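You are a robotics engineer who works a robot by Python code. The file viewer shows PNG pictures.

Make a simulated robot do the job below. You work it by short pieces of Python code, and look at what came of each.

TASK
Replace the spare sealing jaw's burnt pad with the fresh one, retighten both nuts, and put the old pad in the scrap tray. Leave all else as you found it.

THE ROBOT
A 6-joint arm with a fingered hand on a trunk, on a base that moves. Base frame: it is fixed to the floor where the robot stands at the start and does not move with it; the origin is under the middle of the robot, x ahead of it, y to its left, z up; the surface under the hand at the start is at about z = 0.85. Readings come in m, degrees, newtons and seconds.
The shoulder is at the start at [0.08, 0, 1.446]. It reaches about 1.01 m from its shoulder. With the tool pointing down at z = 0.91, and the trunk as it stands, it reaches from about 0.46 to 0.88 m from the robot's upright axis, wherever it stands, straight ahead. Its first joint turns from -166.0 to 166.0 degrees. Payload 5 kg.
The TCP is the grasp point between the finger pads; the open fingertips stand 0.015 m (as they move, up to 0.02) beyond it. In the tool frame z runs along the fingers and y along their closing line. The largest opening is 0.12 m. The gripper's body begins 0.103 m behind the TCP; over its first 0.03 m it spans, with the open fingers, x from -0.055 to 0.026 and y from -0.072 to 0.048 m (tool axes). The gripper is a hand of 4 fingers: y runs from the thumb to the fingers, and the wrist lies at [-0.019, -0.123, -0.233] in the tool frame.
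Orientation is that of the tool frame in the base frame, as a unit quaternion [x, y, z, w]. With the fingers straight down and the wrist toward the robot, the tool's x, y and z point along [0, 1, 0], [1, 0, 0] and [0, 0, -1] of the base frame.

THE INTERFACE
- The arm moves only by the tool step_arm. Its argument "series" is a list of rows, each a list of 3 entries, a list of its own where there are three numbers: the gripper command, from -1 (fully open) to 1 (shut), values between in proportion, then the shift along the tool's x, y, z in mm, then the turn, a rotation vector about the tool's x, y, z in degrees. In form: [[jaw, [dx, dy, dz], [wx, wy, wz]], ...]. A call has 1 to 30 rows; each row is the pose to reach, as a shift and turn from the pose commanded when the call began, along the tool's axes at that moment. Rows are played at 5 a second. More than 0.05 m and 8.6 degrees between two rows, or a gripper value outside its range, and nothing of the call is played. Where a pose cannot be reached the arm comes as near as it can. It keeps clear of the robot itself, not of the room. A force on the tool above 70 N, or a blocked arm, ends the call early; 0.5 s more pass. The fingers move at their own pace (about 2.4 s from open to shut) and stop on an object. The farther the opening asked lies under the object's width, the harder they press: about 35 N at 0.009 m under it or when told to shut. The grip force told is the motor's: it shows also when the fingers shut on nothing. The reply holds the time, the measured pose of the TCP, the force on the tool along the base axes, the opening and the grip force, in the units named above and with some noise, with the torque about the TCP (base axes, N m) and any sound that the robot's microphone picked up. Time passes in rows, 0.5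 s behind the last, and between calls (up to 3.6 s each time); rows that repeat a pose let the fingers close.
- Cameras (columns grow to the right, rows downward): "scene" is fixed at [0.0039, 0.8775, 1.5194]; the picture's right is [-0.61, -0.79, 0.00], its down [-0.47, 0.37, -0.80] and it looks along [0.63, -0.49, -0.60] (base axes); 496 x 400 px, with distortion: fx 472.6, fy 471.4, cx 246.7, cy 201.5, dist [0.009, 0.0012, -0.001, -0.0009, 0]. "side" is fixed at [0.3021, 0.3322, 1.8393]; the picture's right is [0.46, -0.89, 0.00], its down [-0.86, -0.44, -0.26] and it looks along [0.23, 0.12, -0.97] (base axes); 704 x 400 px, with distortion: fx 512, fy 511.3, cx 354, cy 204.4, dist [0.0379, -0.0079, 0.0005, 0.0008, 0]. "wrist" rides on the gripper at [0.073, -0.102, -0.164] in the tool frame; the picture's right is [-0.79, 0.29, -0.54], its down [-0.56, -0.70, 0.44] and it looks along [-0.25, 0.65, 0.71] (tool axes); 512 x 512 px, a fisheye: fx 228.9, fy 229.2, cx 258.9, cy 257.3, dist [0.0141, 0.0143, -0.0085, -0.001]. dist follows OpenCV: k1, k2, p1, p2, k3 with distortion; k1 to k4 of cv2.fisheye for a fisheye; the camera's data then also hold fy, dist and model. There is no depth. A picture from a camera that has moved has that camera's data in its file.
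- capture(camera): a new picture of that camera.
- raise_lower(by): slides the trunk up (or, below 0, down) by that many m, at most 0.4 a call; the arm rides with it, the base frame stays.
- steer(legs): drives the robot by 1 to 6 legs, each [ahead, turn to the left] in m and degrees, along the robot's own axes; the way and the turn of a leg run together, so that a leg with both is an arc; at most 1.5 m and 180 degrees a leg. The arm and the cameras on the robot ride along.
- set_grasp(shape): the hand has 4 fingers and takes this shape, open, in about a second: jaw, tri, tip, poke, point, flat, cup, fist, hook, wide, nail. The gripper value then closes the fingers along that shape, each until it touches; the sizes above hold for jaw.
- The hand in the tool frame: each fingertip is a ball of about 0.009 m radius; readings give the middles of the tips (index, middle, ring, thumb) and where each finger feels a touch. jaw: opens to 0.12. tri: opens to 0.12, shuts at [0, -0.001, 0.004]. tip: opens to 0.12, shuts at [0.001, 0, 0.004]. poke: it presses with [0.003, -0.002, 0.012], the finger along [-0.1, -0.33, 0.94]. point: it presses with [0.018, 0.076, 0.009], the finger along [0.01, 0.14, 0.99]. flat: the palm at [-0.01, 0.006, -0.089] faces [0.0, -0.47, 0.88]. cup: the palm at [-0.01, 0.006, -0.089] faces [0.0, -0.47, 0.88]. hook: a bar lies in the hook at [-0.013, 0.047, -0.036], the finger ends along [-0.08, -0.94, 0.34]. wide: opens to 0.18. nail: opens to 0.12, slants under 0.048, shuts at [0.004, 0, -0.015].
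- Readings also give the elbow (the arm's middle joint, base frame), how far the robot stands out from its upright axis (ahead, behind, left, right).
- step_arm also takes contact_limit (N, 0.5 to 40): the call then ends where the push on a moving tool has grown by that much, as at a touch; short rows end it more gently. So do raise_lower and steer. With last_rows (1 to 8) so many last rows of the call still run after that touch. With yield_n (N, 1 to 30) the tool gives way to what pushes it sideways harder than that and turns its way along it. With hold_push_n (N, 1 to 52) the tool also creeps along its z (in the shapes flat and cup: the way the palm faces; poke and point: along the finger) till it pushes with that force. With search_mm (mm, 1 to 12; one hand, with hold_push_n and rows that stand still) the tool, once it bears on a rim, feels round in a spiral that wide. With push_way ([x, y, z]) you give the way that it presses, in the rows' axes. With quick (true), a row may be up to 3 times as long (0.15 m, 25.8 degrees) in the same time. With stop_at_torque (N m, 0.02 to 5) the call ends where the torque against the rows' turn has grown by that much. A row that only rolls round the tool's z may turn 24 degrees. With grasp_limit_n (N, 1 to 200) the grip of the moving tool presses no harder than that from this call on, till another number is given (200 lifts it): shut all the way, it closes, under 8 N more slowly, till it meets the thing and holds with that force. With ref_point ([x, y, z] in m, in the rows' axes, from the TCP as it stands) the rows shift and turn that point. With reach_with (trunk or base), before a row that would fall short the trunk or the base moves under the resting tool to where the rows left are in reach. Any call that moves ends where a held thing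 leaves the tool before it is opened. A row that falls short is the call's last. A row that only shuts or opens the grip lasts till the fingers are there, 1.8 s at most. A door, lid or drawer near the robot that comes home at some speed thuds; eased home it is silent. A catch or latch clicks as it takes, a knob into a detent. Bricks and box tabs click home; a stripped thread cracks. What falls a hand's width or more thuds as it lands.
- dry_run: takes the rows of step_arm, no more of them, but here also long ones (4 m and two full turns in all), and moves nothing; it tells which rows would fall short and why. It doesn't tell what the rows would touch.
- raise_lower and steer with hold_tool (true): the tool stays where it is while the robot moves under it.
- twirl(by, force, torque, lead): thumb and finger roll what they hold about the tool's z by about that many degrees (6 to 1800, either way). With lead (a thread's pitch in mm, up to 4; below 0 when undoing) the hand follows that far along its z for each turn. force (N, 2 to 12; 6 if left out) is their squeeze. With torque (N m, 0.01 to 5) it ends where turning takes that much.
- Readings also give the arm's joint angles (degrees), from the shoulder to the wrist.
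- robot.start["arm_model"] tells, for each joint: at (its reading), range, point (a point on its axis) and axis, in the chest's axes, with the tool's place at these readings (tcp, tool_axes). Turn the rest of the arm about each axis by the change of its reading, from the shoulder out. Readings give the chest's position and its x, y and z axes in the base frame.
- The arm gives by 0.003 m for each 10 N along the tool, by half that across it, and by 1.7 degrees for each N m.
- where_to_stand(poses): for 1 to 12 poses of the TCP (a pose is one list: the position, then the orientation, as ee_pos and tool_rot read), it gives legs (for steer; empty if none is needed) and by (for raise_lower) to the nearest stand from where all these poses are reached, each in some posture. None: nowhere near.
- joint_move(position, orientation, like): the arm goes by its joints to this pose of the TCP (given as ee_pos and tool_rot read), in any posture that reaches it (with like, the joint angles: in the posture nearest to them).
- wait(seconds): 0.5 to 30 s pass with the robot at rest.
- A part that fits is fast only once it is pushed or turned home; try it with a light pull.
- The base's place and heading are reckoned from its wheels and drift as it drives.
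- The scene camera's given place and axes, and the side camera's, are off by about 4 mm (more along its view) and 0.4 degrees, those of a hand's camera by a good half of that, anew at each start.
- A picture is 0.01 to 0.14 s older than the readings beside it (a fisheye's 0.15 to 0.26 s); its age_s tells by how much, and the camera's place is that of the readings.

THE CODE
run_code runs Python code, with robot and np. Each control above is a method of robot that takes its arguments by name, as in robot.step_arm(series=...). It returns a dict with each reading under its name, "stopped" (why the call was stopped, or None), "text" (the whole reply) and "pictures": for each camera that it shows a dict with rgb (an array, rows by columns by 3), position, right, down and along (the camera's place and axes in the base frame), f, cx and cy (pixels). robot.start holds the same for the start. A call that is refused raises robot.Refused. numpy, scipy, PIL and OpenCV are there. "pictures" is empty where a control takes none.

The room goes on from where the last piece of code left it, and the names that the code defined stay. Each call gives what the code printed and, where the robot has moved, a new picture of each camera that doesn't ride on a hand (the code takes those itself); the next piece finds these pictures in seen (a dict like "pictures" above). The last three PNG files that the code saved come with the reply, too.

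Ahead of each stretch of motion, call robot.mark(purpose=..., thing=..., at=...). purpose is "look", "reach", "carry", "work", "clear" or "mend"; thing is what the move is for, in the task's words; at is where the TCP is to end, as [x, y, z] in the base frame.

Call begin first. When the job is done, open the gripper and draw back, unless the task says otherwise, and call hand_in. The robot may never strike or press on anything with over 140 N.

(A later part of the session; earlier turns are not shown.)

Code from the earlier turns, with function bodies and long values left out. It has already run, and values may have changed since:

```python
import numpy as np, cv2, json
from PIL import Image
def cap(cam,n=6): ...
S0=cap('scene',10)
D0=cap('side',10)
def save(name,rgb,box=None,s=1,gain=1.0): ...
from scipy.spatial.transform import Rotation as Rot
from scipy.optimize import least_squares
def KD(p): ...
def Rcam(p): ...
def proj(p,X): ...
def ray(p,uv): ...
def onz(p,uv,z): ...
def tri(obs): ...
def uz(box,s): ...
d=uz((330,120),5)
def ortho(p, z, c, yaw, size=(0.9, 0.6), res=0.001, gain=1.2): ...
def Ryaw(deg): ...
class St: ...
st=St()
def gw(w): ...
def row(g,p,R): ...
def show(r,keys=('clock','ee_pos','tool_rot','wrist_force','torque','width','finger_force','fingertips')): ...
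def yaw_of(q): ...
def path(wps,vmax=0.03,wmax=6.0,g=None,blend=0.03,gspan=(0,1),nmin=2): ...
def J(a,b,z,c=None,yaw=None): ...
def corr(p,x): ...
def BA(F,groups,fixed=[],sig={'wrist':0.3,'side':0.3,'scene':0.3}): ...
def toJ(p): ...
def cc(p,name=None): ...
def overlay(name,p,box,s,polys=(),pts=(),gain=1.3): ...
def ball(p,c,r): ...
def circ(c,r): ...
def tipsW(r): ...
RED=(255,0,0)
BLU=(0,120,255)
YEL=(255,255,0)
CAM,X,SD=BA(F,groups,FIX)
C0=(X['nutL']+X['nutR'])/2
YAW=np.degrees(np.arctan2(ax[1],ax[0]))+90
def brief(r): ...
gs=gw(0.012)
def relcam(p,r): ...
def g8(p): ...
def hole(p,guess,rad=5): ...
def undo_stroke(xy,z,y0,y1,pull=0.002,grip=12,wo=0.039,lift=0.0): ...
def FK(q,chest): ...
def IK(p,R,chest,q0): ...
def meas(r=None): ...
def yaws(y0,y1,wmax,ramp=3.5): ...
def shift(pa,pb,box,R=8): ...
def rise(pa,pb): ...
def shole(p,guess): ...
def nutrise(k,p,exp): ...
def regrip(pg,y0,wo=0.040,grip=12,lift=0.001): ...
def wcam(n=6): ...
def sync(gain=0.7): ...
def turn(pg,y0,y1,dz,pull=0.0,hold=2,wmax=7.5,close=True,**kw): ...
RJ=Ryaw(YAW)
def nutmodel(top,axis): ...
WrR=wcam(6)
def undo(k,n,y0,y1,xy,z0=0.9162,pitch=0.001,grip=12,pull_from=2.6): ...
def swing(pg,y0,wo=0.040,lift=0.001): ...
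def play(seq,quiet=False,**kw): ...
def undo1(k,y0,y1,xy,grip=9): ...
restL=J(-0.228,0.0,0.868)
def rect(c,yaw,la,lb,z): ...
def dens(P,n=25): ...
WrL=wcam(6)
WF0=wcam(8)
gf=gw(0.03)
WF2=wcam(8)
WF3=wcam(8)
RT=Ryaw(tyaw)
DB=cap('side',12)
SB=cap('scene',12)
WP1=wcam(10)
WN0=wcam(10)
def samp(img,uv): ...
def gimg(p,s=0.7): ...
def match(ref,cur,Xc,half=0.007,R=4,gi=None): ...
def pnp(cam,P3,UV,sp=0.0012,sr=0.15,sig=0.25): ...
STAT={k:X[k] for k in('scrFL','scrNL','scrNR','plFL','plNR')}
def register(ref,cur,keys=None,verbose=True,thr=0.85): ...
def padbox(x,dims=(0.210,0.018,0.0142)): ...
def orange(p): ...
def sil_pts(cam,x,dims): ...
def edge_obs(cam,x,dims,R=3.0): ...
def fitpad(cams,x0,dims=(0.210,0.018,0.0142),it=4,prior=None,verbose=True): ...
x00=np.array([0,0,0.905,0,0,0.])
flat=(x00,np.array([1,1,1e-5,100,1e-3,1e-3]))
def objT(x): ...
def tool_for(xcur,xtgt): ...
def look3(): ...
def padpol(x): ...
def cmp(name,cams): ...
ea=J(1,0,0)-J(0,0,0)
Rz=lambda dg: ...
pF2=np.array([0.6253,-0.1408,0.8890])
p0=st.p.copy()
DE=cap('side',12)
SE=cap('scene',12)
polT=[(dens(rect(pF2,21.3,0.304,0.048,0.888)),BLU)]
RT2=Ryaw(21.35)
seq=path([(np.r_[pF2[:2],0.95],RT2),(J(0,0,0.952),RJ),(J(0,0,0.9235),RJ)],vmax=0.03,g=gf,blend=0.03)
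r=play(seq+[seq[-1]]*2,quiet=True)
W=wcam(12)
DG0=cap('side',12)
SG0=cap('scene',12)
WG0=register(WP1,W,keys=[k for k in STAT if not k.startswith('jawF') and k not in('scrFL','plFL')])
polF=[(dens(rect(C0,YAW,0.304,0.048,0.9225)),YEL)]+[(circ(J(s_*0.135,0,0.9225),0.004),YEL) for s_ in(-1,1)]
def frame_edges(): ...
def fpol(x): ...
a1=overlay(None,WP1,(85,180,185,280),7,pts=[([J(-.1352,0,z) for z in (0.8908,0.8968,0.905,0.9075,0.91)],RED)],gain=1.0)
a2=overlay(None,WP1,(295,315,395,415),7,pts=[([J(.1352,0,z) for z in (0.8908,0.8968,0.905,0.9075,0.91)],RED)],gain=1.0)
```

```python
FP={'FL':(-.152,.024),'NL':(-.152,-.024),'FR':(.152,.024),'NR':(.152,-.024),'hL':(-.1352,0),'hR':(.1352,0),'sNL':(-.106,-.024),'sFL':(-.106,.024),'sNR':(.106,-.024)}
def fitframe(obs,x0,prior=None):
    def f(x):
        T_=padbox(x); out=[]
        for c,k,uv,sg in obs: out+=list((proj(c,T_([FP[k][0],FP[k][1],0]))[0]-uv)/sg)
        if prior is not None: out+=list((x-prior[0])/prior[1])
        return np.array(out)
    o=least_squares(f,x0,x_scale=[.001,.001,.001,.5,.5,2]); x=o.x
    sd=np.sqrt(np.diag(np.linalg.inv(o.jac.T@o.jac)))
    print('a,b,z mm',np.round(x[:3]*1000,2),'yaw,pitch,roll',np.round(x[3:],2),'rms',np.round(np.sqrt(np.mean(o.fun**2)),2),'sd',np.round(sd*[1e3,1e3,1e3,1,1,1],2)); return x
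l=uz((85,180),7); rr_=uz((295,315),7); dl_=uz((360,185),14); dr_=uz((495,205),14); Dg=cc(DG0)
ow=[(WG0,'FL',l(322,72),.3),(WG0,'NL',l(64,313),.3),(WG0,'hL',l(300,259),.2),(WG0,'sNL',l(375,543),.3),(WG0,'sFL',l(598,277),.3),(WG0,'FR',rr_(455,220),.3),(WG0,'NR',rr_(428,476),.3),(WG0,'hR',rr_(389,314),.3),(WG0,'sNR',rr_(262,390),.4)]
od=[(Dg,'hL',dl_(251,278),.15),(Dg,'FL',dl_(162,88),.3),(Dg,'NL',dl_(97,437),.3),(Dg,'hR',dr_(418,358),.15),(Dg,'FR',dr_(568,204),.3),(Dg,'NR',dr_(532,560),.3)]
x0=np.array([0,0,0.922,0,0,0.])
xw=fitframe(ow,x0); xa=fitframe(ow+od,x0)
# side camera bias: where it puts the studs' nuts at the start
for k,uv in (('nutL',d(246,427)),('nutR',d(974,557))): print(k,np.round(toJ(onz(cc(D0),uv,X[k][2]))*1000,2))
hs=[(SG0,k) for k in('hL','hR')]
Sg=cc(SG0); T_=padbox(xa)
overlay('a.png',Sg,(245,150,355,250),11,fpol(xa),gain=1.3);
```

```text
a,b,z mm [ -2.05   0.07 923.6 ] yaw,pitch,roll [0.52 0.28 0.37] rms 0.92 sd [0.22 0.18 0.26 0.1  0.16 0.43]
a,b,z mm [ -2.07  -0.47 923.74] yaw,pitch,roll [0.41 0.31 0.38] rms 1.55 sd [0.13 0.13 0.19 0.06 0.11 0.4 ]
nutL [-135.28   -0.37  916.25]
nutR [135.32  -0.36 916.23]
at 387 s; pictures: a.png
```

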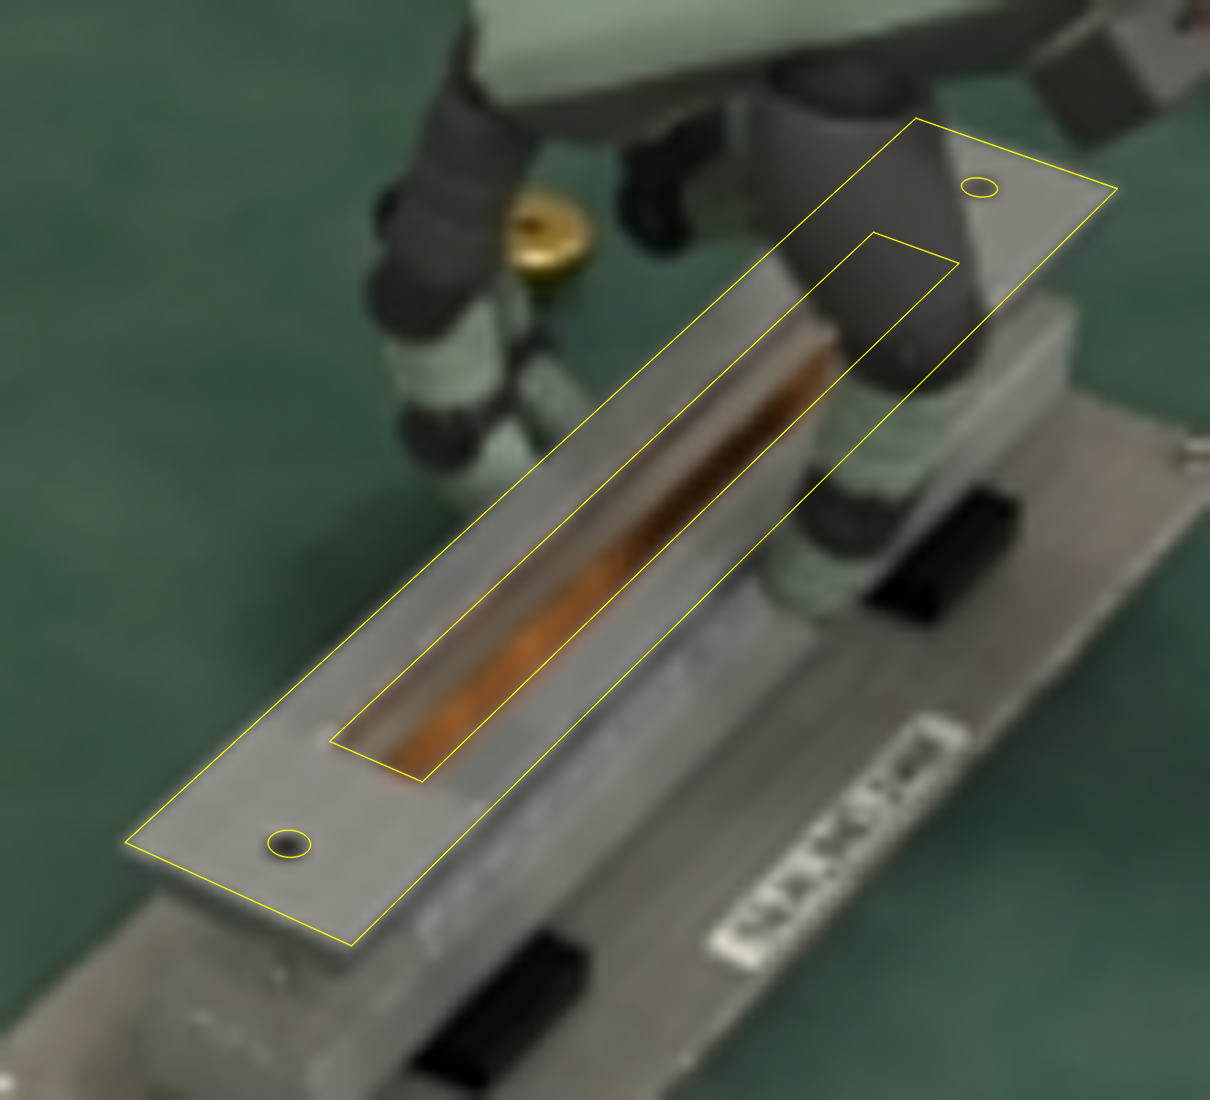

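```python
xcur=np.array([-0.00205,-0.0001,0.9237,0.45,0.3,0.38]); xt=np.array([-0.0002,-0.0001,0.9135,0.05,0,0])
cF,RF=objT(xcur); inCam=(Rcam(WG0)@(cF-WG0['position']),Rcam(WG0)@RF)
def frame_from(Wr):
    c=Wr['position']+Rcam(Wr).T@inCam[0]; R=Rcam(Wr).T@inCam[1]
    A=objT(np.zeros(6))[1]; rv=np.degrees(Rot.from_matrix(A.T@R).as_rotvec())
    return np.r_[toJ(c),rv[2],rv[1],rv[0]]
p1,R1=tool_for(xcur,xt)
seq=path([(p1,R1)],vmax=0.004,wmax=1.5,g=gf)
r=play(seq+[seq[-1]]*2,quiet=True,contact_limit=3); brief(r)
KF=[k for k in STAT if not k.startswith('jaw') and k not in('scrFL','plFL')]
W=wcam(12); WG1=register(WP1,W,keys=KF); DG1=cap('side',12); DG1['name']='side'
xf=frame_from(WG1); print(np.round(xf[:3]*1000,2),np.round(xf[3:],2))
print('frame in picture moved',shift(WG0,WG1,(115,205,140,228)),shift(WG0,WG1,(343,350,357,370)))
a1=overlay(None,WG1,(85,180,185,280),7,fpol(xf),gain=1.2); a2=overlay(None,WG1,(295,315,395,415),7,fpol(xf),gain=1.3)
b1=overlay(None,cc(DG1),(360,185,410,235),14,fpol(xf),gain=1.2); b2=overlay(None,cc(DG1),(495,205,545,255),14,fpol(xf),gain=1.3)
Image.fromarray(np.vstack([np.hstack([a1,a2]),np.hstack([b1,b2])])).save('a.png')
```

```text
t 388.7 pos [0.581, 0.2705, 0.9115] yaw 16.4 F [0.4, 0.3, -3.3] [0.07, 0.37, -2.1] T [0.02, 0.01, 0.01] w 0.0432 ff 16.1 stop None ['touch: [[0.011, 0.0224, 0.0035], [-0.0121, 0.0232, 0.0028], -, [0.0006, -0.0253, 0.003]]']
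reg n 11 shift mm [0.02 0.49 0.38] rot [-0.01 -0.06  0.1 ] rms 0.21
[  0.79  -0.   913.31] [-0.04  0.08 -0.04]
frame in picture moved [0.0004 0.4775] [ 0. -0.]
at 389 s; pictures: scene, side, a.png
```

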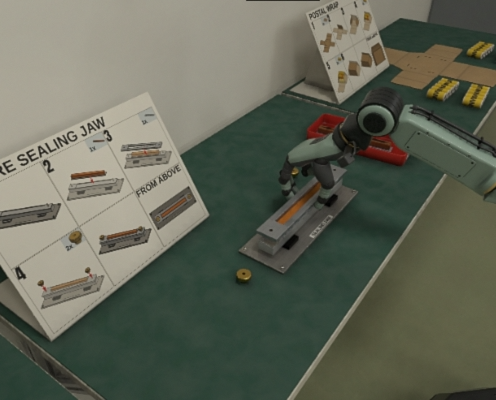

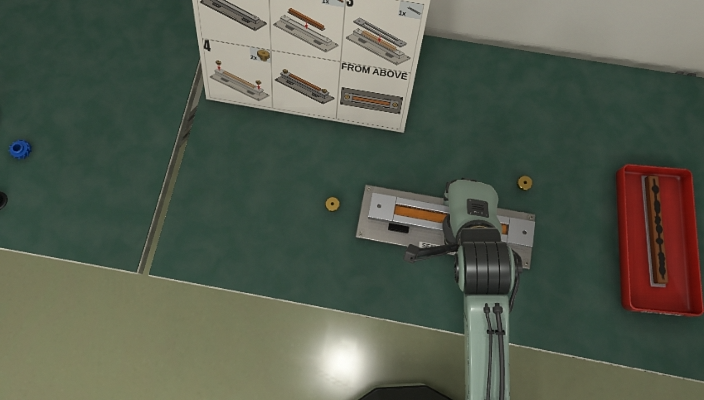

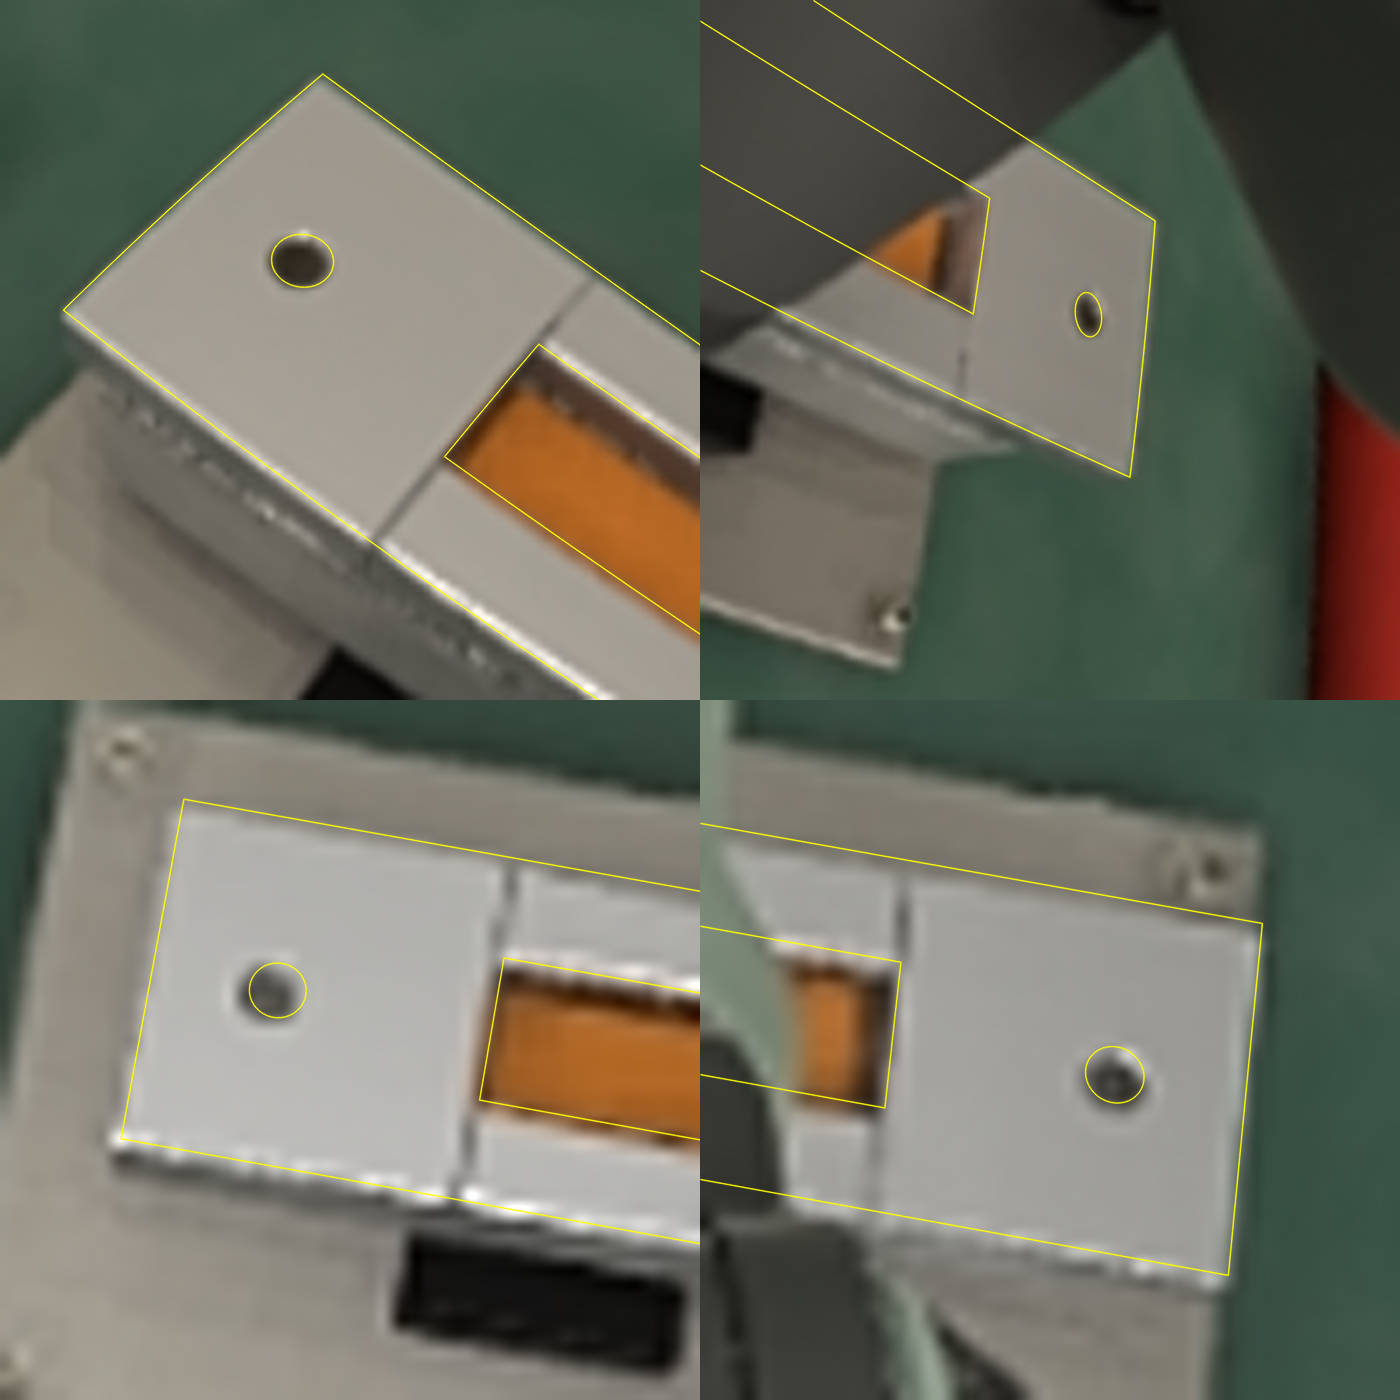

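```python
p0=st.p.copy()+ea*(-0.0006); R0=st.R.copy()
dzs=[0.5,1.5,2.5,3.5,4.7,6,7.5,9,10.5,12,13.5,14.7,15.7,16.5,17.3,18.1,18.9]
r=play([(gf,p0-[0,0,dz*0.001],R0) for dz in dzs],quiet=True,contact_limit=5); brief(r)
W=wcam(12); WG2=register(WP1,W,keys=KF); DG2=cap('side',12); DG2['name']='side'; SG2=cap('scene',12)
xf=frame_from(WG2); print(np.round(xf[:3]*1000,2),np.round(xf[3:],2))
a1=overlay(None,WG2,(85,180,185,280),7,fpol(xf),gain=1.2); a2=overlay(None,WG2,(295,315,395,415),7,fpol(xf),gain=1.3)
b1=overlay(None,WF2,(85,180,185,280),7,gain=1.2); b2=overlay(None,WF2,(295,315,395,415),7,gain=1.3)
Image.fromarray(np.vstack([np.hstack([a1,a2]),np.hstack([b1,b2])])).save('a.png')
save('b.png',SG2['rgb'],(245,160,355,260),9,1.5)
```

```text
t 392.9 pos [0.5821, 0.2707, 0.8958] yaw 16.3 F [0.6, -0.4, -1.2]  T [-0.01, 0.01, -0.06] w 0.0416 ff 15.6 stop stopped in row 17: the force on the tool changed by as much as was asked; the commanded pose now lies on the row's line, as far along as the tool got ['touch: [[0.0104, 0.0228, 0.0029], [-0.0108, 0.0223, 0.0044], -, [-0.0007, -0.0249, 0.0032]]', "stopped in row 17: the force on the tool changed by as much as was asked; the commanded pose now lies on the row's line, as far along as the tool got"]
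reg n 11 shift mm [0.36 1.32 0.34] rot [-0.01 -0.07  0.08] rms 0.36
[ -0.14   0.56 897.88] [-0.17  0.06 -0.06]
at 393 s; pictures: scene, side, a.png, b.png
```

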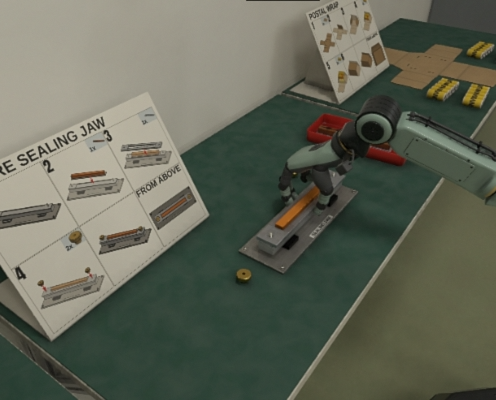

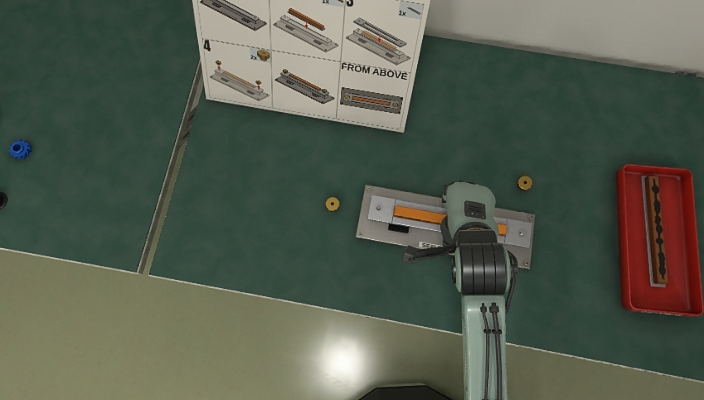

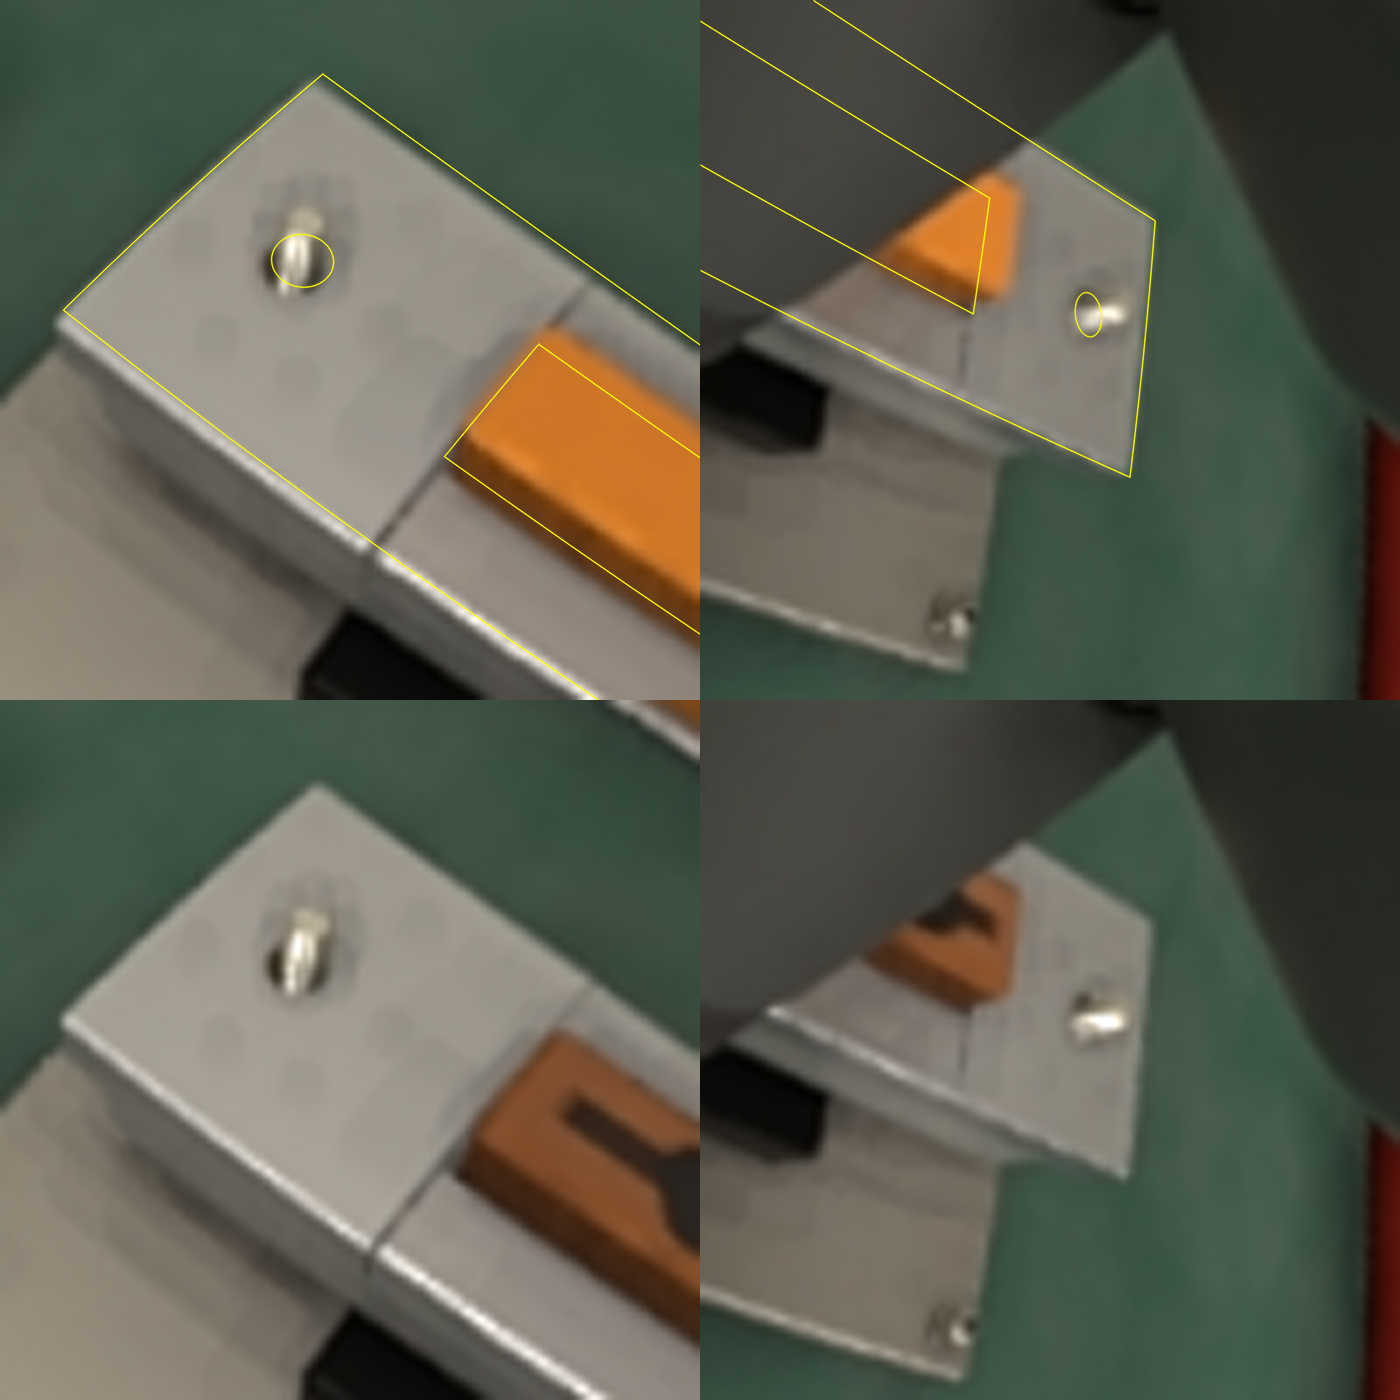

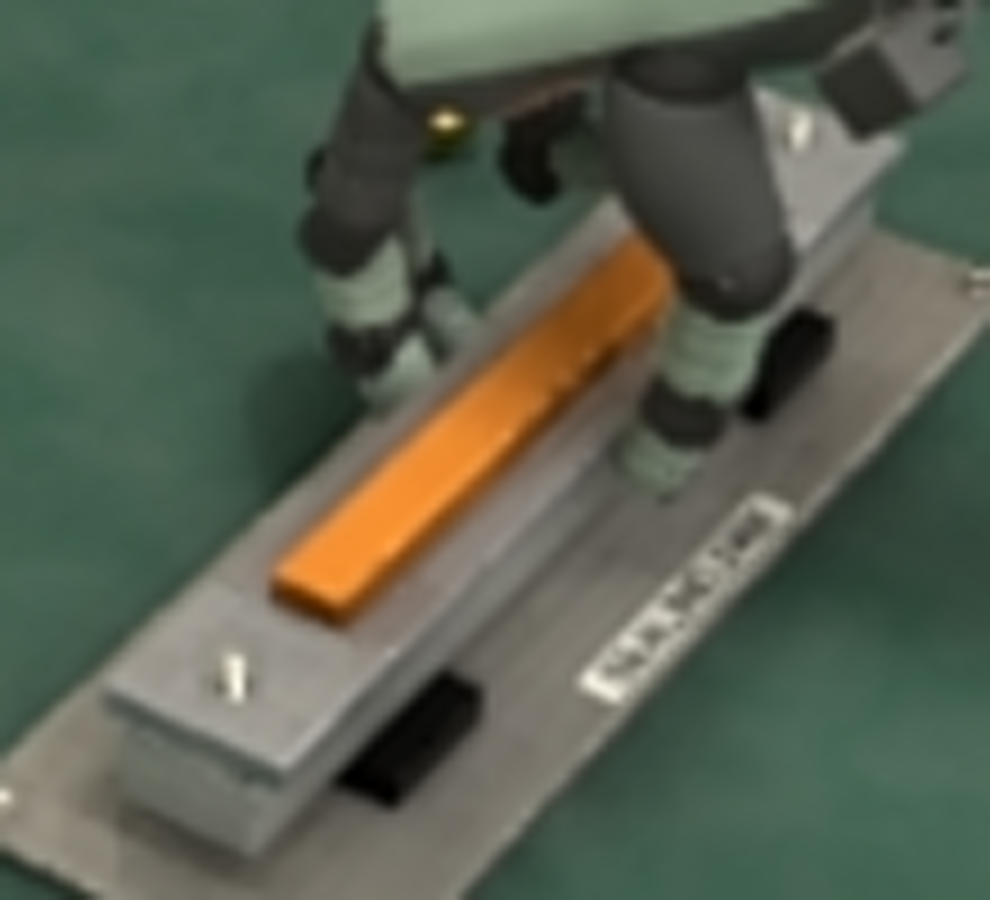

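```python
def dhole(p,guess): return shole(p,guess)
NUT={}
for k,guess,views in (('L',np.r_[restL[:2],0.8675],[WrL,WF0,WF3,WG0]),('R',np.array([0.7275,0.171,0.8675]),[WrR,WN0])):
    ob=[(cc(DE),shole(DE,proj(cc(DE),guess)[0])),(cc(SE),shole(SE,proj(cc(SE),guess)[0]))]+[(v,hole(v,proj(v,guess)[0],4)) for v in views]
    P_,e=tri(ob); NUT[k]=P_; print(k,P_,e); print([np.round(onz(c,uv,0.8675)[:2]*1000,1) for c,uv in ob])
robot.mark(purpose='clear',thing='clamp frame',at=list(J(0,0,0.95)))
p1=st.p-[0,0,0.0006]; R0=st.R.copy()
r=play([(gf,p1,R0),(gw(0.052),p1,R0),(gw(0.062),p1,R0)],quiet=True); brief(r); print(sync(0.5))
WG3=wcam(8)
def tcp_for(c,yaw,off=(0.0,0.0011)):
    R=Ryaw(yaw); return np.asarray(c,float)-R@np.array([off[0],off[1],0]),R
pn,Rn=tcp_for(np.r_[NUT['L'][:2],0.892],72)
robot.mark(purpose='reach',thing='left nut',at=[float(pn[0]),float(pn[1]),0.867])
seq=path([(np.r_[p1[:2],0.95],RJ),(np.r_[pn[:2],0.95],Ryaw(68)),(pn,Rn)],vmax=0.03,wmax=8,g=gw(0.042),blend=0.03,gspan=(0.3,0.7))
print(len(seq), robot.dry_run(series=[row(*x) for x in seq])['text'])
r=play(seq+[seq[-1]],quiet=True); brief(r); print(r['fingertips']); print(sync(0.6))
W=wcam(10); h=hole(W,proj(W,np.r_[NUT['L'][:2],0.8675])[0],6); print(onz(W,h,0.8675))
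t=W['tp']+np.array(r['fingertips'])@W['tR'].T
overlay('a.png',W,(130,220,330,420),5,[(ball(W,x,0.009),RED) for x in t[[0,1,3]]]+[(circ(np.r_[NUT['L'][:2],0.8675],0.014),BLU)],pts=[(v,RED) for v in STAT.values()],gain=1.3);
DH=cap('side',10); SH=cap('scene',10); DH['name']='side'; SH['name']='scene'
save('b.png',np.hstack([SH['rgb'][165:265,250:350],S0['rgb'][165:265,250:350]]),None,7,1.4)
```

```text
L [0.5157 0.4901 0.8667] [array([ 0.2, -0.1]), array([ 0.2, -0. ]), array([-0.3, -0.7]), array([-0. , -0.5]), array([0.1, 1.2]), array([-0.5, -0.4])]
[array([515.1, 490.3]), array([515.2, 491. ]), array([514.8, 489.8]), array([515.2, 489. ]), array([516.1, 491.1]), array([515.7, 488.7])]
R [0.7218 0.1733 0.8752] [array([-1.4,  1. ]), array([ 1.4, -1.6]), array([1.5, 0.3]), array([-2.3, -2.7])]
[array([728.2, 170.4]), array([727.1, 172.6]), array([726.6, 172.1]), array([728.6, 154. ])]
t 394.7 pos [0.5805, 0.2713, 0.8944] yaw 16.4 F [-0.4, 0.3, -0.2] [0.24, 0.07, 0.18] T [0.0, -0.01, -0.01] w 0.0604 ff 0.0 stop None []
[-0.0002  0.0007 -0.0007]
15 every row is in reach
fingertips at the last pose, as now bent (base frame): [[0.516, 0.529, 0.886], [0.538, 0.523, 0.886], [0.544, 0.471, 0.957], [0.502, 0.45, 0.888]]
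t 398.2 pos [0.5157, 0.4889, 0.8914] yaw 71.9 F [1.3, 1.2, -0.1]  T [-0.02, 0.01, 0.0] w 0.043 ff 0.0 stop None []
[[0.0107, 0.0298, 0.0051], [-0.0115, 0.0301, 0.004], [-0.0321, -0.0077, -0.066], [0.0002, -0.0308, 0.0026]]
[-0.0005  0.0001 -0.0007]
[0.5143 0.4895 0.8675]
at 398 s; pictures: scene, side, a.png, b.png
```

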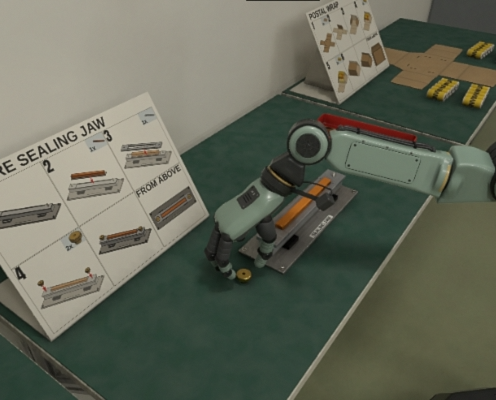

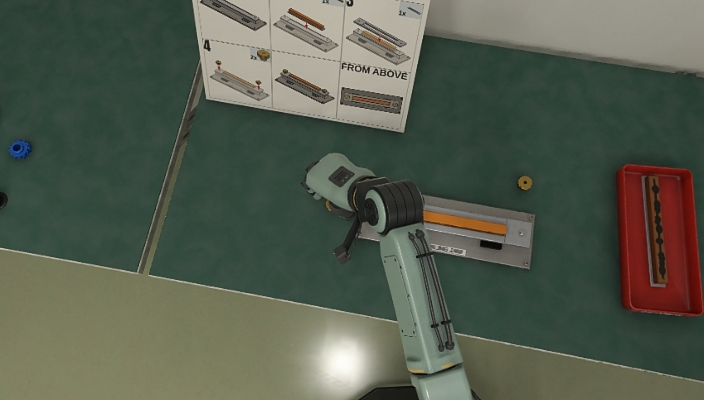

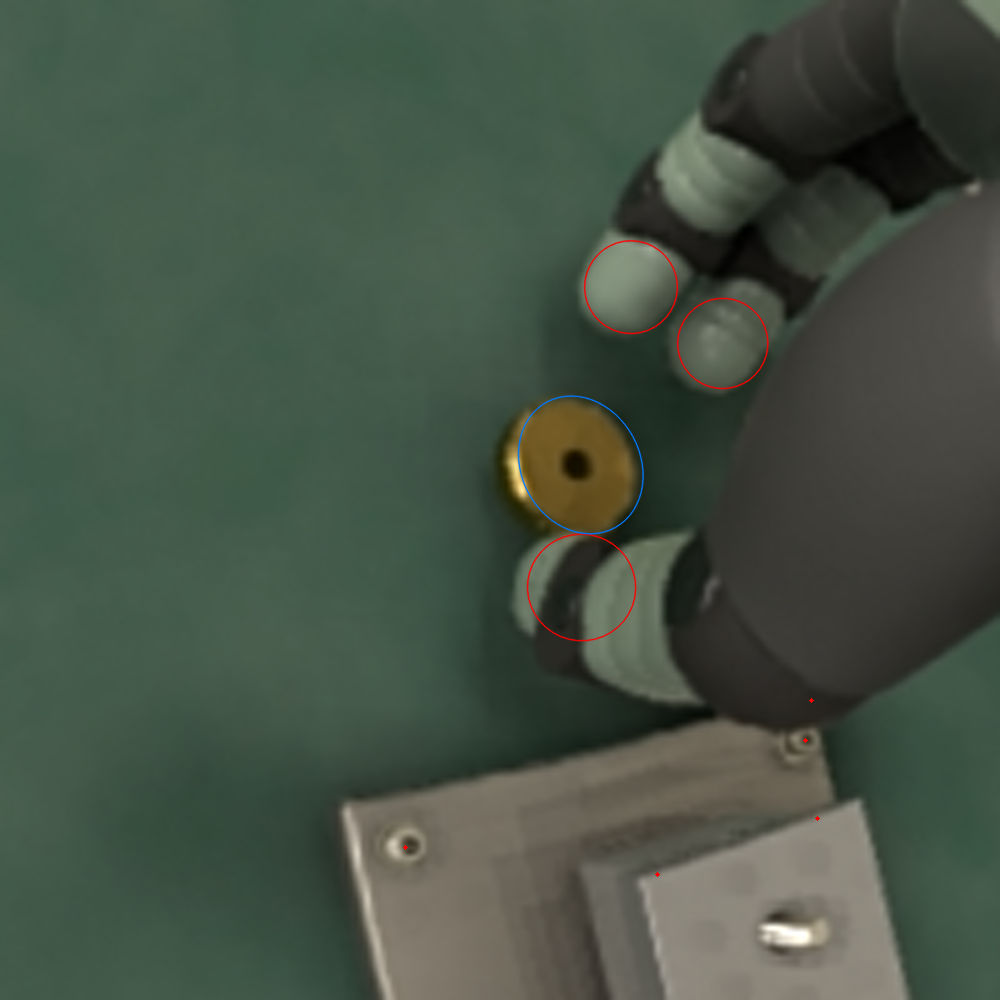

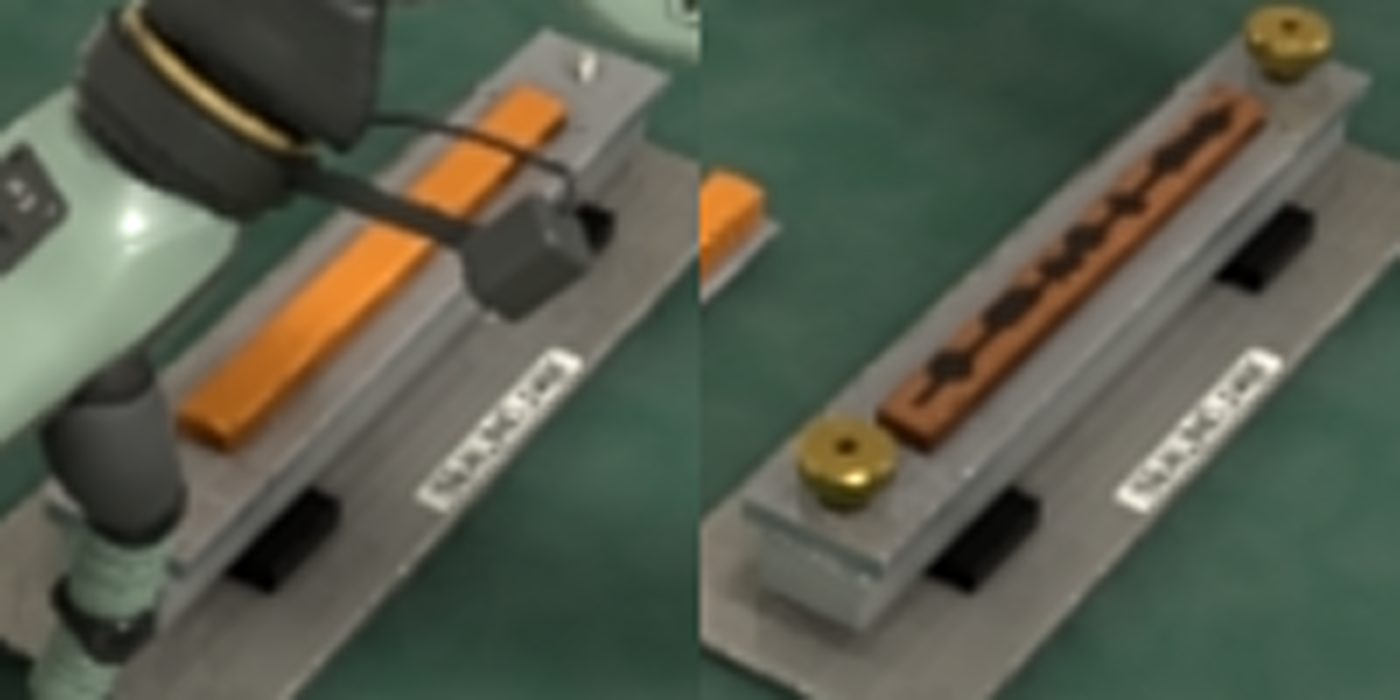

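```python
cL=np.array([0.5149,0.4898,0.8667])
pn,Rn=tcp_for(cL,72)
r=play(path([(pn,Rn)],vmax=0.008,g=gw(0.034)),quiet=True); brief(r); print(r['fingertips']); print(sync(0.4))
W=wcam(10); h=hole(W,proj(W,np.r_[cL[:2],0.8672])[0],6); cn=onz(W,h,0.8672); print('nut in tool',W['tR'].T@(cn-W['tp'])); Wn0=W
t=W['tp']+np.array(r['fingertips'])@W['tR'].T
a1=overlay(None,W,(215,255,305,355),8,[(ball(W,x,0.009),RED) for x in t[[0,1,3]]]+[(circ(cn,0.014),BLU)],gain=1.3)
Image.fromarray(a1).save('a.png')
```

```text
t 399.7 pos [0.5159, 0.4892, 0.8657] yaw 71.9 F [0.9, -0.7, 0.0]  T [0.01, 0.03, 0.03] w 0.033 ff 0.1 stop None []
[[0.0111, 0.0268, 0.0049], [-0.0108, 0.0265, 0.0055], [-0.0333, -0.0088, -0.0652], [-0.0006, -0.0272, 0.0044]]
[ 0.0009  0.0003 -0.0008]
nut in tool [ 0.0001 -0.0001 -0.0013]
at 400 s; pictures: scene, side, a.png
```

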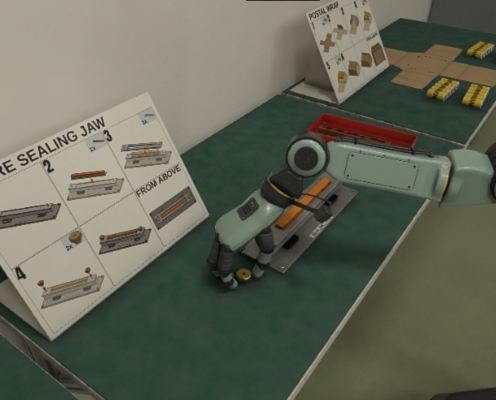

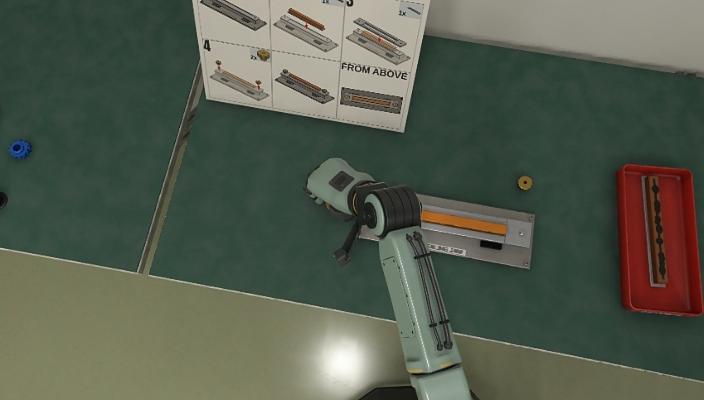

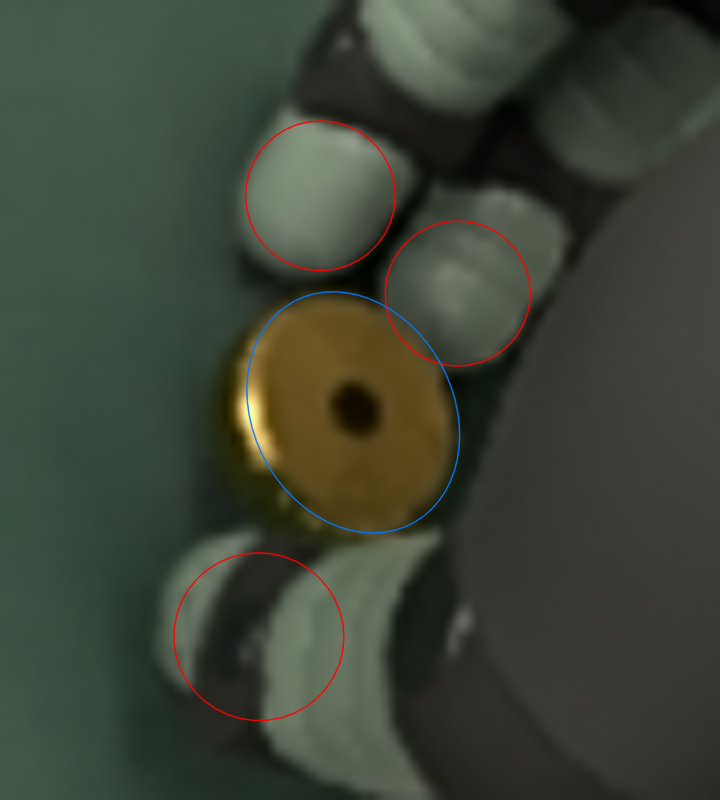

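```python
p1=st.p+st.R@np.array([0.0001,-0.0011,-0.0006]); R1=st.R.copy()
r=play([(gw(0.029),p1,R1),(gs,p1,R1),(gs,p1,R1)],quiet=True,grasp_limit_n=7); brief(r); print(r['fingertips'])
Wn1=wcam(10); h=hole(Wn1,(259,305),6); print(h,'nut in tool',Wn1['tR'].T@(onz(Wn1,h,0.8672)-Wn1['tp']))
assert 0.018<r['width']<0.03 and not r['stopped']
studL=J(-0.1352,0,0.9055)
pn,Rn=tcp_for(np.r_[studL[:2],0.9305],72)
robot.mark(purpose='carry',thing='left nut (onto its stud)',at=[float(pn[0]),float(pn[1]),0.921])
seq=path([(np.r_[p1[:2],0.945],Rn),(np.r_[pn[:2],0.945],Rn),(pn,Rn)],vmax=0.02,g=gs,blend=0.02)
print(len(seq)); r=play(seq+[seq[-1]]*2,quiet=True); brief(r); print(r['fingertips']); print(sync(0.5))
Wn2=wcam(12); Sn2=cap('scene',12); Sn2['name']='scene'; Dn2=cap('side',12); Dn2['name']='side'
a=[overlay(None,w_,(225,270,295,340),7,gain=1.3) for w_ in (Wn0,Wn1,Wn2)]
Image.fromarray(np.hstack(a)).save('a.png')
overlay('b.png',Wn2,(140,230,340,430),5,pts=[(v,RED) for v in STAT.values()],gain=1.3);
save('c.png',np.hstack([S0['rgb'][195:260,240:300],Sn2['rgb'][195:260,240:300]]),None,11,1.5)
```

```text
t 401.4 pos [0.5141, 0.488, 0.866] yaw 71.9 F [-1.0, -0.3, 0.4] [0.11, -0.13, 0.03] T [0.0, 0.0, -0.03] w 0.0227 ff 5.0 stop None ['touch: [[0.0081, 0.0116, 0.0053], [-0.0065, 0.0124, 0.0045], -, [-0.0001, -0.0123, 0.0026]]']
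[[0.0113, 0.0191, 0.0049], [-0.0109, 0.0191, 0.0048], [-0.0329, -0.0075, -0.0733], [-0.0002, -0.0206, 0.0022]]
[259.2665 305.1444] nut in tool [-0.0001  0.001  -0.0008]
12
t 404.3 pos [0.5417, 0.4014, 0.9308] yaw 72.1 F [0.1, 1.1, 0.6] [-0.03, 0.04, -0.81] T [-0.01, 0.06, -0.02] w 0.0224 ff 7.1 stop None ['touch: [[0.0081, 0.0126, 0.0046], [-0.0077, 0.0133, 0.0035], -, [-0.0002, -0.0119, 0.0025]]']
[[0.0118, 0.0177, 0.0049], [-0.0109, 0.0191, 0.0047], [-0.033, -0.0044, -0.0779], [-0.0001, -0.0202, 0.0028]]
[-0.0002 -0.0007  0.0001]
at 404 s; pictures: scene, side, a.png, b.png, c.png
```

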